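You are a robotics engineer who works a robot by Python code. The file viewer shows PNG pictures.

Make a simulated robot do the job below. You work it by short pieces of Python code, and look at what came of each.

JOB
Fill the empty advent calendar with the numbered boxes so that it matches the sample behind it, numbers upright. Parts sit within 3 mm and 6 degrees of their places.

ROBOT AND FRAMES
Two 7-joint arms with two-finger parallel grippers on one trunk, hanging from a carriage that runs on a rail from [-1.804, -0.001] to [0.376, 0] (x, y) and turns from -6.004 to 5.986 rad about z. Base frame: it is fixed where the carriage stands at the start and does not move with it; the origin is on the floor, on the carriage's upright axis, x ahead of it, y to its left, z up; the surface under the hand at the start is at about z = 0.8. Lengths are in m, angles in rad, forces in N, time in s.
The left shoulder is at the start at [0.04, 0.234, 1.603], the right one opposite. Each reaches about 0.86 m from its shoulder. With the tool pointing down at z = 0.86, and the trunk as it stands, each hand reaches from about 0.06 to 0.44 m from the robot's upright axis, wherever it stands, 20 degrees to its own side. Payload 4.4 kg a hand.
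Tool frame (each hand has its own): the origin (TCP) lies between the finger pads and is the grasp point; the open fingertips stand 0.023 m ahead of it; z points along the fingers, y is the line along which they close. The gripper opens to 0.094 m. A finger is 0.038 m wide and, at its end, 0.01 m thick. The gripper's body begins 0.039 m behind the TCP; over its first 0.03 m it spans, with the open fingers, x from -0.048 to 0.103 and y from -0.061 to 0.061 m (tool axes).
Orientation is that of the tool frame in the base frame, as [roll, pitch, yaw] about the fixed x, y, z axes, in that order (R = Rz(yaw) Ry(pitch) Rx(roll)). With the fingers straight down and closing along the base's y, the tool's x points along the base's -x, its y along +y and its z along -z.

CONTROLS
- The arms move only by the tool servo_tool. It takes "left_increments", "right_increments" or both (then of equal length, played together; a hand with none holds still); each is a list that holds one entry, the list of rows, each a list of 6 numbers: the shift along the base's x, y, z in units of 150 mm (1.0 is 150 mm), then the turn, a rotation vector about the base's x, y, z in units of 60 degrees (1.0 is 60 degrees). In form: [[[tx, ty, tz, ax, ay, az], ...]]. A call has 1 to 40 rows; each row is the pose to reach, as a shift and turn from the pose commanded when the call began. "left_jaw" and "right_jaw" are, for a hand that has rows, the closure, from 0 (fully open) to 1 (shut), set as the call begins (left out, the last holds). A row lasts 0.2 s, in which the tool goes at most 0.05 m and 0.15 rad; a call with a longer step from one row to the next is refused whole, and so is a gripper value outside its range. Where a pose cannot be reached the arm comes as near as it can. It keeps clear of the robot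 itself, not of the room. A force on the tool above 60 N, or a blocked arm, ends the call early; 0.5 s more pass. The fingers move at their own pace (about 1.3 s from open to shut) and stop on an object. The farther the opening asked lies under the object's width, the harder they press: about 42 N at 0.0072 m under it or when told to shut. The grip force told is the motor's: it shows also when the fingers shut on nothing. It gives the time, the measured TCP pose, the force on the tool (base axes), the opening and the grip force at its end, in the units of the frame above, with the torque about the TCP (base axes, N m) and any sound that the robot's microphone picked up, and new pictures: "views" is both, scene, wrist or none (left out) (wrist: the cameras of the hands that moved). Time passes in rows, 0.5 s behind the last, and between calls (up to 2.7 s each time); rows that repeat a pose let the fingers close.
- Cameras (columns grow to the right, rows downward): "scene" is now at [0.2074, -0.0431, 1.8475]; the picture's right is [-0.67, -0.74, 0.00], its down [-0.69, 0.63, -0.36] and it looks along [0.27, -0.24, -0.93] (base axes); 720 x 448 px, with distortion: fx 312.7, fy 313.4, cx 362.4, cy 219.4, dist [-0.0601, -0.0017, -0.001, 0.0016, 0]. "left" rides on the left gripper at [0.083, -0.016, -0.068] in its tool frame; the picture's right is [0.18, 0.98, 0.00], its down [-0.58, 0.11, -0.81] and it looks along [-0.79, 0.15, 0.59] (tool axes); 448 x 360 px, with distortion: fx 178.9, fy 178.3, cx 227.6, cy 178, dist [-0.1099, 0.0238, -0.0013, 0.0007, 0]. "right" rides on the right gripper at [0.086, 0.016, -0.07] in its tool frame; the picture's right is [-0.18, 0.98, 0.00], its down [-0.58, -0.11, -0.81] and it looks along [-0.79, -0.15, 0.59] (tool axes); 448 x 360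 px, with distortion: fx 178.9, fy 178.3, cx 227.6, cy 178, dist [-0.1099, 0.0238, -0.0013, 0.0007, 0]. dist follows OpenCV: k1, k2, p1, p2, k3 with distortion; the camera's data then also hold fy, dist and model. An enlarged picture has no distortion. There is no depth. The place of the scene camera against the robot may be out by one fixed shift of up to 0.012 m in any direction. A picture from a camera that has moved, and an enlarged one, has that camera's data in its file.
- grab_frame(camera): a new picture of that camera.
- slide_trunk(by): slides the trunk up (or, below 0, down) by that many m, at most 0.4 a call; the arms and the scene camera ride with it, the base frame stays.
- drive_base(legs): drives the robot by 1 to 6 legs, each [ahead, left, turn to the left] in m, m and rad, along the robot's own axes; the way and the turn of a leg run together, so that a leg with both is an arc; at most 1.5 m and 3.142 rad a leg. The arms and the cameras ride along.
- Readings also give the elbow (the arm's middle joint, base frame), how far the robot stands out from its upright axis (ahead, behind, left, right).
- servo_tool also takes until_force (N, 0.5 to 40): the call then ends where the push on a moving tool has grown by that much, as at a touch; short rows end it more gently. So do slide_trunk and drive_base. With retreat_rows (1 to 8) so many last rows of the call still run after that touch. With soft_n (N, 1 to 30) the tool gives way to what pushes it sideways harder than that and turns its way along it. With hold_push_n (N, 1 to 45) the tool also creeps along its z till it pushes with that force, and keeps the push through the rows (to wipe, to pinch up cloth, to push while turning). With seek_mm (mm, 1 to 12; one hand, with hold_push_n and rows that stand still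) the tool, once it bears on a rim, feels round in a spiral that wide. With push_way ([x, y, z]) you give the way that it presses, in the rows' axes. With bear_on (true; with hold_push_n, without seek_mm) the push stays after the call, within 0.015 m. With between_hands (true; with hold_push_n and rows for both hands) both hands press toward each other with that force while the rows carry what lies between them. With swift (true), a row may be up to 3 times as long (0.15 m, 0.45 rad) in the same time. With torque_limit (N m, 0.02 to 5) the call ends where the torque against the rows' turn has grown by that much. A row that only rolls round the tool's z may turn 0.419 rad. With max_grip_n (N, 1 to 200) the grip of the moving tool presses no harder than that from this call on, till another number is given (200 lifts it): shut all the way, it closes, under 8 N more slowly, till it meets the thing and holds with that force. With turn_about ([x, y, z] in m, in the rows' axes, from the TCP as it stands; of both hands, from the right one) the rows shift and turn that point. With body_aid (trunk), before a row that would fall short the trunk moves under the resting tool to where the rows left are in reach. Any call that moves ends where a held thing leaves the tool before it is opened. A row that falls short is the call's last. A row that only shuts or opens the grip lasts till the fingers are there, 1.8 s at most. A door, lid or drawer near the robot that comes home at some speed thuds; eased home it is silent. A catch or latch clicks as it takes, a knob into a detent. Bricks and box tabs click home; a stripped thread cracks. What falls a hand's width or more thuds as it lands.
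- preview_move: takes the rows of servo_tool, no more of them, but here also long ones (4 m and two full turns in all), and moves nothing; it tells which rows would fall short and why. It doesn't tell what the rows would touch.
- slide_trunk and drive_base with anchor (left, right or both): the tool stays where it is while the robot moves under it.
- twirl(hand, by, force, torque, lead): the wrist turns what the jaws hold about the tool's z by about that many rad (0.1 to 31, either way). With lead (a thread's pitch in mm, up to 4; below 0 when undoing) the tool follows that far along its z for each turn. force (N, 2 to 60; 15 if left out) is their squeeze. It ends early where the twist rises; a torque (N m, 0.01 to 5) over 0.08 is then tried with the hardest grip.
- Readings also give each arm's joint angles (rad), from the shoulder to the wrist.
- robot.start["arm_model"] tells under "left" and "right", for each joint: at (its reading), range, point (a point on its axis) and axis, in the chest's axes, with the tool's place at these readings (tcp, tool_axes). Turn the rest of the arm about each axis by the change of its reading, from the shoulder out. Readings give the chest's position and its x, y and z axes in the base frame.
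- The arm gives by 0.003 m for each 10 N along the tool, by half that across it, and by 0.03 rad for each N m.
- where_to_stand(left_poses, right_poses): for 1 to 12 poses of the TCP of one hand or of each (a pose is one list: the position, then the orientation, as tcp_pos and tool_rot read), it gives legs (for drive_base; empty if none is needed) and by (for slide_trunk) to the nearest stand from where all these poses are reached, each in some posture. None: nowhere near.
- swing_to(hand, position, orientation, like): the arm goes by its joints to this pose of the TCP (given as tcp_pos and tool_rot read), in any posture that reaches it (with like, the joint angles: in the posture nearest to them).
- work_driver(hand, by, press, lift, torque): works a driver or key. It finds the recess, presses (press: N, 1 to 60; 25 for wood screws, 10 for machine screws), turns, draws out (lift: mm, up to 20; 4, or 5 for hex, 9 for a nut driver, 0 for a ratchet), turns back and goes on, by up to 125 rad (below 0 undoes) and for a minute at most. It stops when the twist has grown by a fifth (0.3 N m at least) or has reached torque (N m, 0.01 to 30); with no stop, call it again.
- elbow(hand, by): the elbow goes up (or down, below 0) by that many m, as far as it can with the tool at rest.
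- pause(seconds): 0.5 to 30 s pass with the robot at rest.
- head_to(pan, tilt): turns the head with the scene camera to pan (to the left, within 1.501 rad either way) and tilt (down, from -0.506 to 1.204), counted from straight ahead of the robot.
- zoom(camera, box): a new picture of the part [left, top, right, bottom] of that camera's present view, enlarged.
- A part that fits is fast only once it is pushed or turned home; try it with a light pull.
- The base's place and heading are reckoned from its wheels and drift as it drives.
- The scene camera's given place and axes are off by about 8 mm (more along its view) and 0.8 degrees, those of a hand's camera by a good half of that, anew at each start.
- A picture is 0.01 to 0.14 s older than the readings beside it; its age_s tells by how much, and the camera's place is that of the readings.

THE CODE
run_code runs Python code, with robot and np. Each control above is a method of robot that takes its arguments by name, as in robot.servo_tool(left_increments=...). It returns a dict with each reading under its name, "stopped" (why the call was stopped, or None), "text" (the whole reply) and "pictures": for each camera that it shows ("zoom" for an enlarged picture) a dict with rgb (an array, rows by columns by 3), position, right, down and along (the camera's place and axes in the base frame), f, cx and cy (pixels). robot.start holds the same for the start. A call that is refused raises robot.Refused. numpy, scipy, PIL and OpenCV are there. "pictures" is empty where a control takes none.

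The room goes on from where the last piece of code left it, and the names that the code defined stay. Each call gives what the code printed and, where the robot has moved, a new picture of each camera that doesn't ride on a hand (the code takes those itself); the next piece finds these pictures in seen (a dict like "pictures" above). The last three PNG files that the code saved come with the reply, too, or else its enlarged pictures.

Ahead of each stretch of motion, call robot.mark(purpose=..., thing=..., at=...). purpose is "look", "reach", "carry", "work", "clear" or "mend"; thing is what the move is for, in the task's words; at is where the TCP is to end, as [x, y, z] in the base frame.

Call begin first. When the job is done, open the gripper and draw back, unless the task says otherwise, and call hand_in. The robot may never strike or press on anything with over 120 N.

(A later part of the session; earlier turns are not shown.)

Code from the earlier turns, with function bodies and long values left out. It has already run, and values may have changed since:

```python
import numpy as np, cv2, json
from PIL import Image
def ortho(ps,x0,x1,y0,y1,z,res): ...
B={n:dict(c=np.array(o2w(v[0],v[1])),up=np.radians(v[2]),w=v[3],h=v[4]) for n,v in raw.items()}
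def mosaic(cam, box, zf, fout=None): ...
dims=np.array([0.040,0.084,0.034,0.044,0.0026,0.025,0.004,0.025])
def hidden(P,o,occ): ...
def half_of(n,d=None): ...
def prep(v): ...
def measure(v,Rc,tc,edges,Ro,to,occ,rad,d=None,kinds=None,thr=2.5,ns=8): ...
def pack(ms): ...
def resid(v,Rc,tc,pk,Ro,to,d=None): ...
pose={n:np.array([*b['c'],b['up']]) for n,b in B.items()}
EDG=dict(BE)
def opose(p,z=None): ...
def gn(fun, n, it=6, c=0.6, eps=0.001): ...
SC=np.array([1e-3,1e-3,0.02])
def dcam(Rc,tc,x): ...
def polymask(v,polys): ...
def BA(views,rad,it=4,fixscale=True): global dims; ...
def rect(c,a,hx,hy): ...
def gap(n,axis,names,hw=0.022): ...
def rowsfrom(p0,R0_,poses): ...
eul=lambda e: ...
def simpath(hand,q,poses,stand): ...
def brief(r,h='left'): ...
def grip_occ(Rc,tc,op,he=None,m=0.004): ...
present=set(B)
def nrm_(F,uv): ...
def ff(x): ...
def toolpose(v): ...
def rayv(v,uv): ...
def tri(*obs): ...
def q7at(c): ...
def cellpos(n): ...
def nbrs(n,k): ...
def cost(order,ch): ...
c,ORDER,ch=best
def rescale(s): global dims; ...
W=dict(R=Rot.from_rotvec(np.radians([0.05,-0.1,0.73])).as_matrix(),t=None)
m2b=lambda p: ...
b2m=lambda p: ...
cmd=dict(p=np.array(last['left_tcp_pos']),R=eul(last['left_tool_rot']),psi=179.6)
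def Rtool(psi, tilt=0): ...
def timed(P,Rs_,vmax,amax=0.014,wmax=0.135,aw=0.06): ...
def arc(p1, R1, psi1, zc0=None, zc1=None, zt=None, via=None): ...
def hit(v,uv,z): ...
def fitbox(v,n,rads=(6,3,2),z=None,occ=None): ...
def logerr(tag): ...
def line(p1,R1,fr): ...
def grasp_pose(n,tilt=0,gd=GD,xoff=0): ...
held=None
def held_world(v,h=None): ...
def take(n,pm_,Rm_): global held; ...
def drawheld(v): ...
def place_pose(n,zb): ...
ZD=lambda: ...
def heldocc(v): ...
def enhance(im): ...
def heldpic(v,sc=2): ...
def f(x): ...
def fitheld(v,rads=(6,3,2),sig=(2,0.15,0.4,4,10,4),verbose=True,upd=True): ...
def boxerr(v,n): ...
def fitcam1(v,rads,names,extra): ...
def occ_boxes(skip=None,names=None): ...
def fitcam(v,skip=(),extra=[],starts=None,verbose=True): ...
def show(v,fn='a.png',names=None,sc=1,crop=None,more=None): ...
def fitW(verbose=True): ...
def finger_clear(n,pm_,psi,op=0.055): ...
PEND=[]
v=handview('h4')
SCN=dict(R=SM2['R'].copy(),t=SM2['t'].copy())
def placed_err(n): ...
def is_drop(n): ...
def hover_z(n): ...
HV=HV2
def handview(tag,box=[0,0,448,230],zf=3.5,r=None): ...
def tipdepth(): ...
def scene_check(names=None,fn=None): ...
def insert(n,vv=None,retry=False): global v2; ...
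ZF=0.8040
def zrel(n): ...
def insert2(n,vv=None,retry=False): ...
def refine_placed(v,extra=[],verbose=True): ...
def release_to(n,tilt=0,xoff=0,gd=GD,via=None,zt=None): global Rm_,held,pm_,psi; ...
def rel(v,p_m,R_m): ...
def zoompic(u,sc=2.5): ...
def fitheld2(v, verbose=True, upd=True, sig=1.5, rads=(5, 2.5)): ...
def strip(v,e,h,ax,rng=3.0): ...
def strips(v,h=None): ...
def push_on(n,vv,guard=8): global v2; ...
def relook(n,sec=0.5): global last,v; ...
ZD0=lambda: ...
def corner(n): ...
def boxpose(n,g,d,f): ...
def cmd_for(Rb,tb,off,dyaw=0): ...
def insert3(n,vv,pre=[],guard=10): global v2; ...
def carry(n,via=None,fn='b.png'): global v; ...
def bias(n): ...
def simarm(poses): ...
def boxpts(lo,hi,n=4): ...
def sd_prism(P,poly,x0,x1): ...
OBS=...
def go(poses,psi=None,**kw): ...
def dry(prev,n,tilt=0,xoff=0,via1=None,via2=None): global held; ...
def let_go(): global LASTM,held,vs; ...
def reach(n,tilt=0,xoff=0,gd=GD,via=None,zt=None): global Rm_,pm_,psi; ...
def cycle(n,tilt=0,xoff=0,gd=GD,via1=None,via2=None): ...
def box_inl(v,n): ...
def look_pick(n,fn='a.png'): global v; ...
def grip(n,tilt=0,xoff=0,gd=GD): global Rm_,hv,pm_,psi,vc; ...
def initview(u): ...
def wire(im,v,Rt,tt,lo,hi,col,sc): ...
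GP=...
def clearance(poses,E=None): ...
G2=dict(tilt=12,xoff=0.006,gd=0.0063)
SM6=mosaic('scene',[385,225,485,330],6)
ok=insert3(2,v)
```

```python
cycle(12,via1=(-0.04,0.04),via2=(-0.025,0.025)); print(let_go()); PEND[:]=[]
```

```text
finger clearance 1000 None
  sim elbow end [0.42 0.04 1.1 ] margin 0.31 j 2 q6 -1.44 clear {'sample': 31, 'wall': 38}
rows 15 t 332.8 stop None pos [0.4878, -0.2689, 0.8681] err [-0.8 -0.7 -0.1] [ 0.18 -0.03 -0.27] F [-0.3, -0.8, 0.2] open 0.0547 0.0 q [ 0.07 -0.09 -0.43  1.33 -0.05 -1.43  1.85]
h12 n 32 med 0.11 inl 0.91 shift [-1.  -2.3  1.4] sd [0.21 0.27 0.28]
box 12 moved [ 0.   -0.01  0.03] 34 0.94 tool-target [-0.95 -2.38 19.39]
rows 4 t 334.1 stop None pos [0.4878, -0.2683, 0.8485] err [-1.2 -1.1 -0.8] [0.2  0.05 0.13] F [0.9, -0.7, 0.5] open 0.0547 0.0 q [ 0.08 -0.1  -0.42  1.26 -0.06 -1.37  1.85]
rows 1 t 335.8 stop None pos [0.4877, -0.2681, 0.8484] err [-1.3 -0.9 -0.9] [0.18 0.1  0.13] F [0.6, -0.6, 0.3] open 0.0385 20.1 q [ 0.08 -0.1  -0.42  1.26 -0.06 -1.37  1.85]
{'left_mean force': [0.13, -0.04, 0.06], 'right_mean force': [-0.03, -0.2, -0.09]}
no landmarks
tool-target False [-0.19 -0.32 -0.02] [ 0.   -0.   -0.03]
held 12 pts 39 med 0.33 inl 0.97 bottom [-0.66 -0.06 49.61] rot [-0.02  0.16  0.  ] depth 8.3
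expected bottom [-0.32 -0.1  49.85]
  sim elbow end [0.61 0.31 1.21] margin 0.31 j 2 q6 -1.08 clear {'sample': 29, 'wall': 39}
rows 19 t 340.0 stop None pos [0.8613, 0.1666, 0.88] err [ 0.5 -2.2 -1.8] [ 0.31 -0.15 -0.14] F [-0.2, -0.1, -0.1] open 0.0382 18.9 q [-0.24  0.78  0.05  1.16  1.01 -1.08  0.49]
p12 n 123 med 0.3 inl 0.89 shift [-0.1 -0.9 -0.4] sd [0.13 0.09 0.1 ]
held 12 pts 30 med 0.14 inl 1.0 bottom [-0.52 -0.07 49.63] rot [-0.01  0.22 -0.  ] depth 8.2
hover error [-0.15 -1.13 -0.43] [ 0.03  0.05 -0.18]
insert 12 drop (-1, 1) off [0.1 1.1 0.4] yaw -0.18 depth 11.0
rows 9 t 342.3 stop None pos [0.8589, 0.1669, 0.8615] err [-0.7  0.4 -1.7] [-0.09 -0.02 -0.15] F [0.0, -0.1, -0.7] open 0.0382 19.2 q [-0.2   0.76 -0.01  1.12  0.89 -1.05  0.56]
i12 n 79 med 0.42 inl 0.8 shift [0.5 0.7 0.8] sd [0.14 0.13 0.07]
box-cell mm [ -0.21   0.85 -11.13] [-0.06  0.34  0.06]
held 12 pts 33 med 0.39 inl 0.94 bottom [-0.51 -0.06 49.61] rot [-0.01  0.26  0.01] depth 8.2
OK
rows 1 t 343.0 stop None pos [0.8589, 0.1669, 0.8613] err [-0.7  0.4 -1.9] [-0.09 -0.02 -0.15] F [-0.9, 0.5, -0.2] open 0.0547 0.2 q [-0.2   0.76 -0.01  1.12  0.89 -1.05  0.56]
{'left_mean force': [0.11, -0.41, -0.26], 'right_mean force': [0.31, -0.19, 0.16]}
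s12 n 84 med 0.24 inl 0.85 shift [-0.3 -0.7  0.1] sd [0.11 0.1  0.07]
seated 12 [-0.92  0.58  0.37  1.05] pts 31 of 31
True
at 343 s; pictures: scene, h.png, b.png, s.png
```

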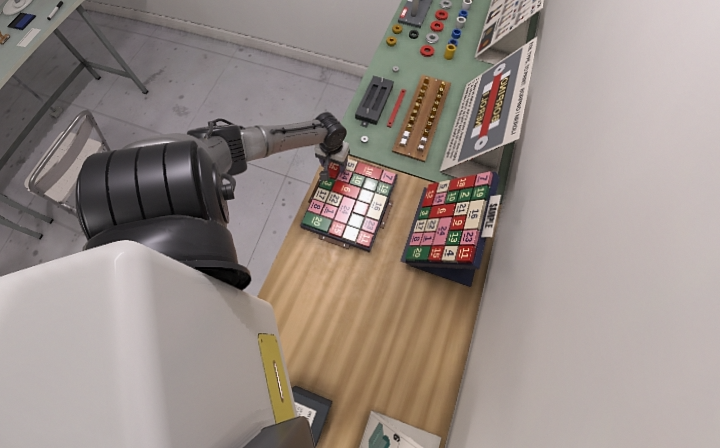

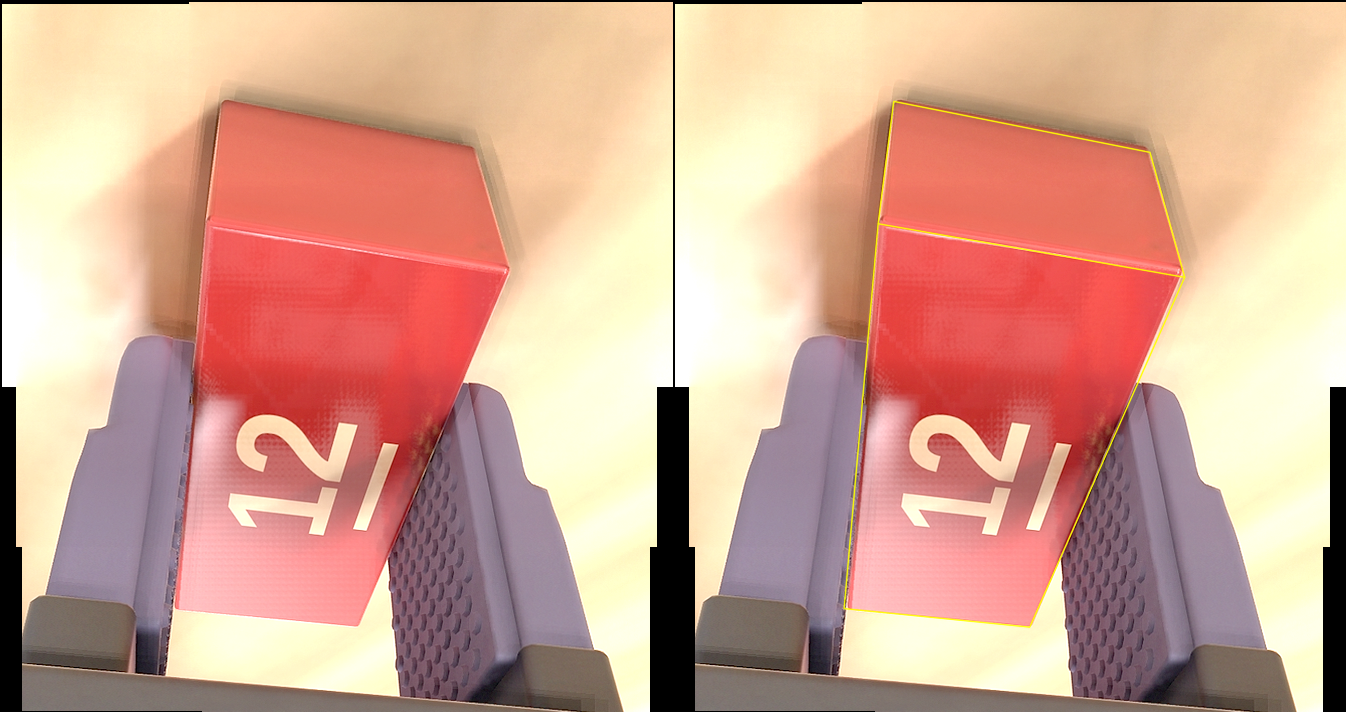

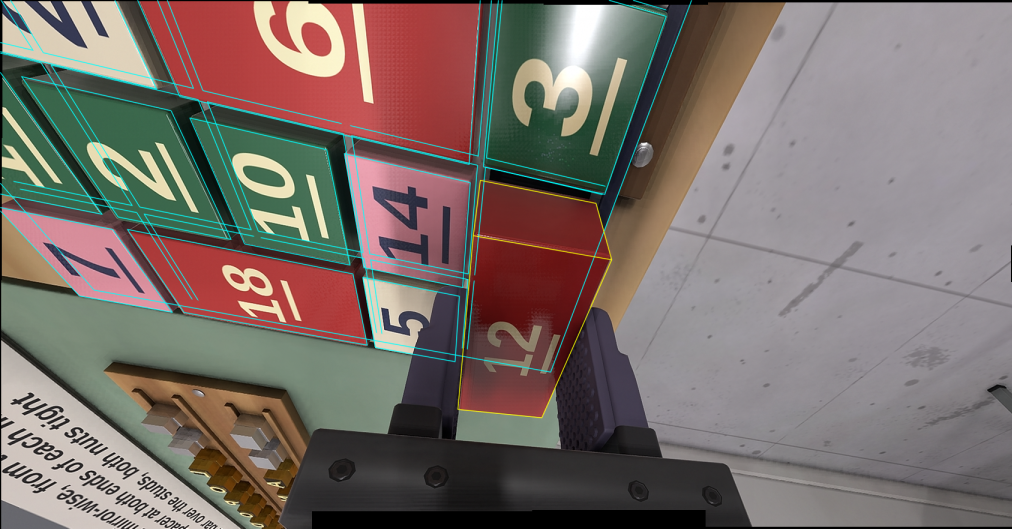

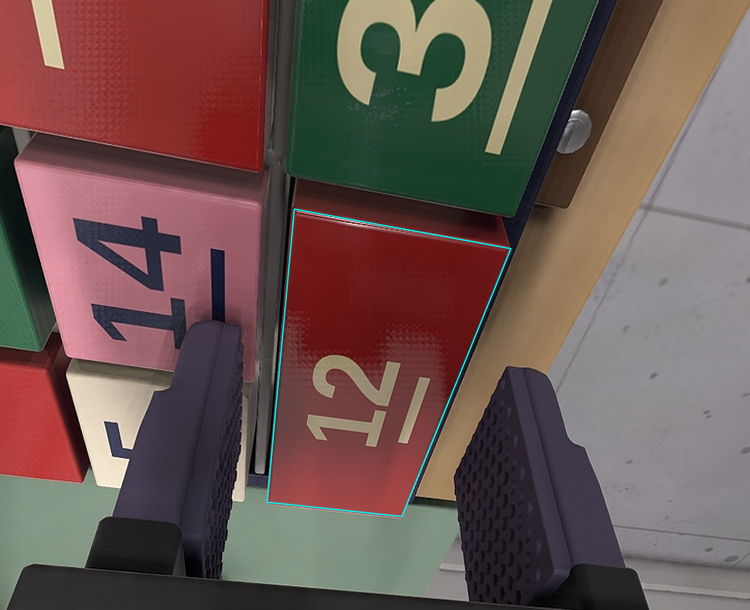

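```python
pe=np.array([0.74,0.24,1.0])
robot.mark(purpose='clear',thing='the filled calendar',at=pe.tolist())
r=go(arc(pe,W['R']@Rtool(175),175,zc0=cmd['p'][2]+0.05),175,jaw=0)
s=mosaic('scene',[292,146,515,300],6); s['R'],s['t']=SCN['R'].copy(),SCN['t'].copy(); s['tag']='scene'; s['pw']=2
fitcam(s,starts=[(0,0,0),(1,1,0),(-1,-1,0),(1,-1,0),(-1,1,0)])
vf=handview('final',[0,0,300,230],5); initview(vf); fitcam(vf)
rows=[]
for n in sorted(B):
    p=np.r_[pose[n],ZF]; S4=np.r_[SC,1e-3]; c=np.r_[cellpos(n),pose['T'][2],ZF]
    for rad in (3,2):
        obs=[(w,pack(measure(w,w['R'],w['t'],EDG[n],*opose(p,p[3]),occ_boxes(n,present)+(grip_occ(w['R'],w['t'],0.094) if w is vf else []),rad,kinds=('top',),thr=1.5))) for w in (s,vf)]
        obs=[o for o in obs if o[1] is not None]
        x,r_,C=gn(lambda x:(np.concatenate([resid(w,w['R'],w['t'],pk,*opose(p+x*S4,p[3]+x[3]*1e-3)) for w,pk in obs]),x*0.3),4,c=1.0); p=p+x*S4
    e=(p-c); rows.append(e); print(n,'dx,dy,dz mm',np.round(e[[0,1,3]]*1000,1),'turn deg',round(float(np.degrees(e[2])),1),'pts',int((np.abs(r_)<1.2).sum()),'/',len(r_))
sv=dict(s); sv.update(position=s['t'],right=s['R'][:,0],down=s['R'][:,1],along=s['R'][:,2])
Image.fromarray(ortho([sv],0.6,1.02,-0.37,0.23,ZF+dims[2],0.0005)).save('o.png')
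Image.fromarray(vf['rgb']).save('a.png')
```

```text
sim elbow end [0.52 0.44 1.31] margin 0.17 j 1 q6 -1.16 clear {}
rows 12 t 345.8 stop None pos [0.7399, 0.2388, 0.9965] err [-0.1 -1.2 -3.5] [ 0.07 -0.06  0.1 ] F [-0.4, -0.4, 0.1] open 0.0941 0.1 q [-0.96  0.78  0.48  1.89  0.92 -1.17  0.74]
scene n 626 med 0.31 inl 0.89 shift [-0.3  0.3  0.6] sd [0.46 0.54 0.39]
final n 283 med 0.28 inl 0.89 shift [ 2.5 -0.2  0.2] sd [0.12 0.11 0.12]
1 dx,dy,dz mm [ 0.7 -0.5  0.3] turn deg 0.3 pts 47 / 47
2 dx,dy,dz mm [ 0.2  0.  -0.1] turn deg 0.6 pts 31 / 31
3 dx,dy,dz mm [-0.5 -0.8  0.4] turn deg -0.1 pts 49 / 49
4 dx,dy,dz mm [ 1.4  0.4 -2.7] turn deg 0.6 pts 25 / 25
5 dx,dy,dz mm [-0.5 -0.8  0.7] turn deg 0.1 pts 24 / 24
6 dx,dy,dz mm [-0.4  0.5  0.9] turn deg -0.0 pts 44 / 44
7 dx,dy,dz mm [-0.3 -0.1 -0. ] turn deg 0.0 pts 37 / 37
8 dx,dy,dz mm [ 1.1 -0.2  0.3] turn deg 0.2 pts 41 / 41
9 dx,dy,dz mm [ 0.2  0.1 -0.1] turn deg 0.1 pts 40 / 40
10 dx,dy,dz mm [-0.  -0.  -0.3] turn deg -0.0 pts 35 / 35
11 dx,dy,dz mm [ 0.6  0.8 -2.3] turn deg 0.0 pts 18 / 18
12 dx,dy,dz mm [-0.2  0.9  0.1] turn deg -0.0 pts 42 / 42
13 dx,dy,dz mm [-0.3 -1.1 -0.1] turn deg -0.1 pts 31 / 31
14 dx,dy,dz mm [ 0.4  0.8 -0.5] turn deg 0.1 pts 32 / 32
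15 dx,dy,dz mm [ 1.7 -0.2 -2. ] turn deg 0.1 pts 11 / 11
16 dx,dy,dz mm [0.1 1.1 1. ] turn deg 0.4 pts 29 / 29
17 dx,dy,dz mm [-0.4 -0.2  0.3] turn deg -0.1 pts 45 / 45
18 dx,dy,dz mm [ 1.5  1.4 -3.6] turn deg 0.1 pts 29 / 29
19 dx,dy,dz mm [-0.3 -0.6 -0.4] turn deg 0.2 pts 51 / 51
20 dx,dy,dz mm [-2.2  0.   7.1] turn deg -0.2 pts 7 / 7
21 dx,dy,dz mm [-0.7 -0.6  0.4] turn deg 0.1 pts 53 / 53
22 dx,dy,dz mm [0.3 0.4 0.4] turn deg -0.1 pts 45 / 45
23 dx,dy,dz mm [-0.8 -0.1 -1.8] turn deg -0.2 pts 11 / 11
24 dx,dy,dz mm [-0.4  0.5  0.5] turn deg 0.5 pts 45 / 45
at 346 s; pictures: scene, o.png, a.png
```

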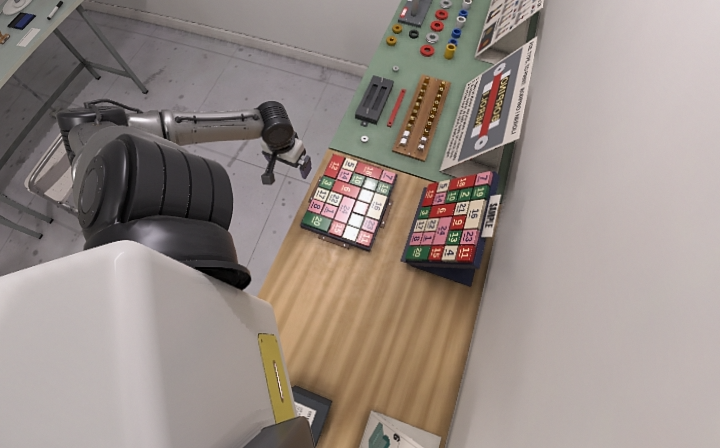

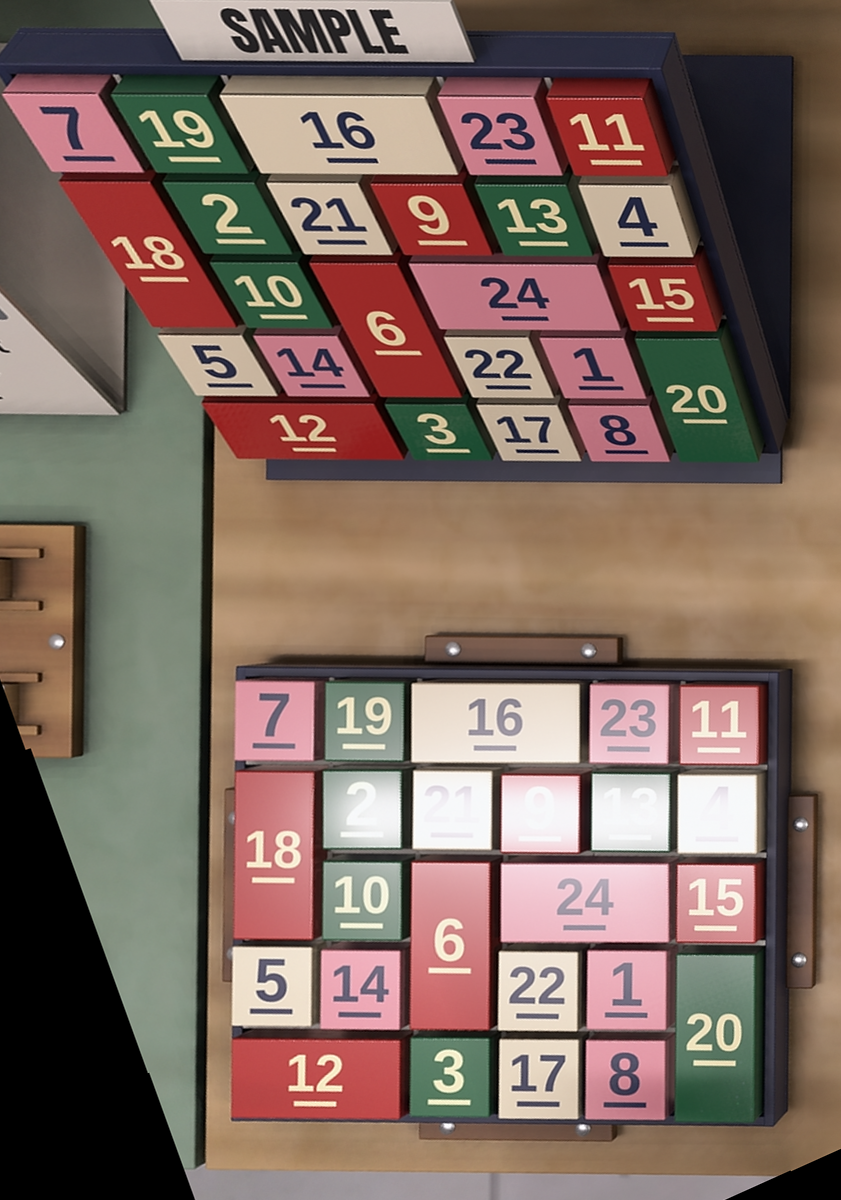

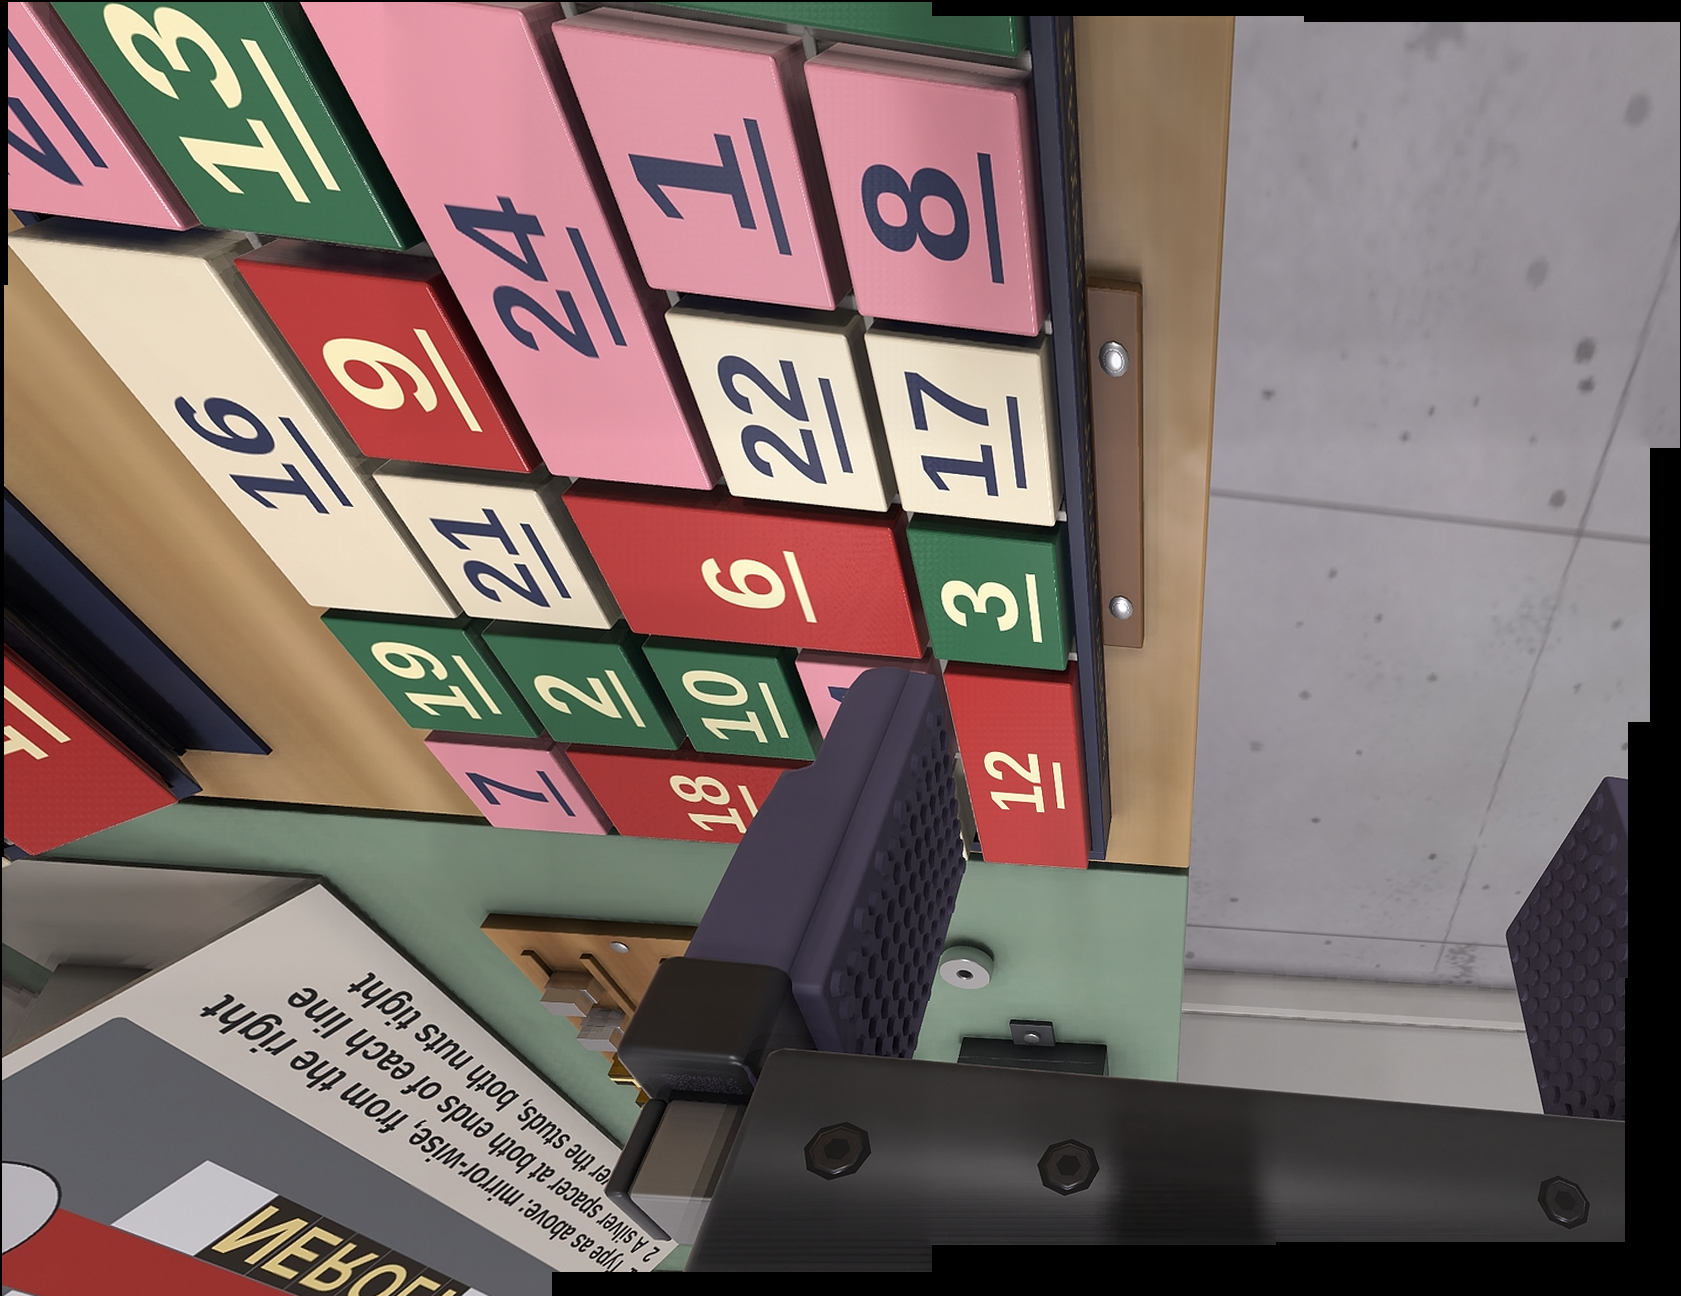

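```python
order=[19]+ORDER[1:]; V={x['tag']:x for x in HV}
for n in (4,11,15,18,20,23):
    later=[V['p%d'%m] for m in order[order.index(n)+1:] if 'p%d'%m in V]+[vf]
    p=np.r_[pose[n],ZF]; S4=np.r_[SC,1e-3]; c=np.r_[cellpos(n),pose['T'][2],ZF]
    for rad in (5,3,2.5):
        obs=[(w,pack(measure(w,w['R'],w['t'],EDG[n],*opose(p,p[3]),grip_occ(w['R'],w['t'],w['open'])+[(toolpose(w)[0],toolpose(w)[1]+toolpose(w)[0]@[0,0,0.034],np.array([0.045,0.022,0.02]))]*(w is not vf),rad,kinds=('top',),thr=1.5))) for w in later]
        obs=[o for o in obs if o[1] is not None]
        x,r_,C=gn(lambda x:(np.concatenate([resid(w,w['R'],w['t'],pk,*opose(p+x*S4,p[3]+x[3]*1e-3)) for w,pk in obs]),x*0.3),4,c=1.2); p=p+x*S4
    e=p-c; print(n,'dx,dy,dz mm',np.round(e[[0,1,3]]*1000,1),'turn',round(float(np.degrees(e[2])),1),'views',len(obs),'pts',int((np.abs(r_)<1.5).sum()),'/',len(r_))
z=robot.zoom(camera='scene',box=[290,165,410,255])
```

```text
4 dx,dy,dz mm [0.6 0.2 0.5] turn 0.7 views 8 pts 95 / 98
11 dx,dy,dz mm [0.1 0.2 0.6] turn 0.7 views 5 pts 84 / 88
15 dx,dy,dz mm [ 1.  -0.2  0. ] turn -0.2 views 2 pts 33 / 33
18 dx,dy,dz mm [-1.2  1.3  1.1] turn 0.0 views 2 pts 30 / 30
20 dx,dy,dz mm [0.6 1.3 0.1] turn 0.1 views 4 pts 34 / 34
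23 dx,dy,dz mm [ 0.7 -0.1  0.3] turn -0.4 views 4 pts 61 / 64
at 346 s; pictures: 1858_zoom.png
```

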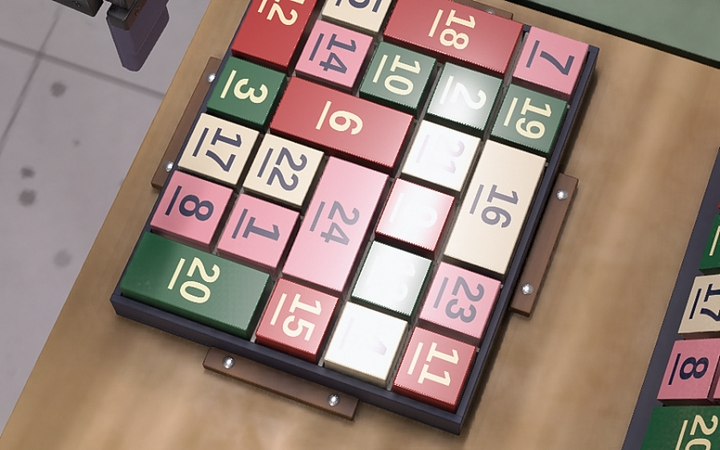

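Request:
hand_in()

```text
Handed in.
```

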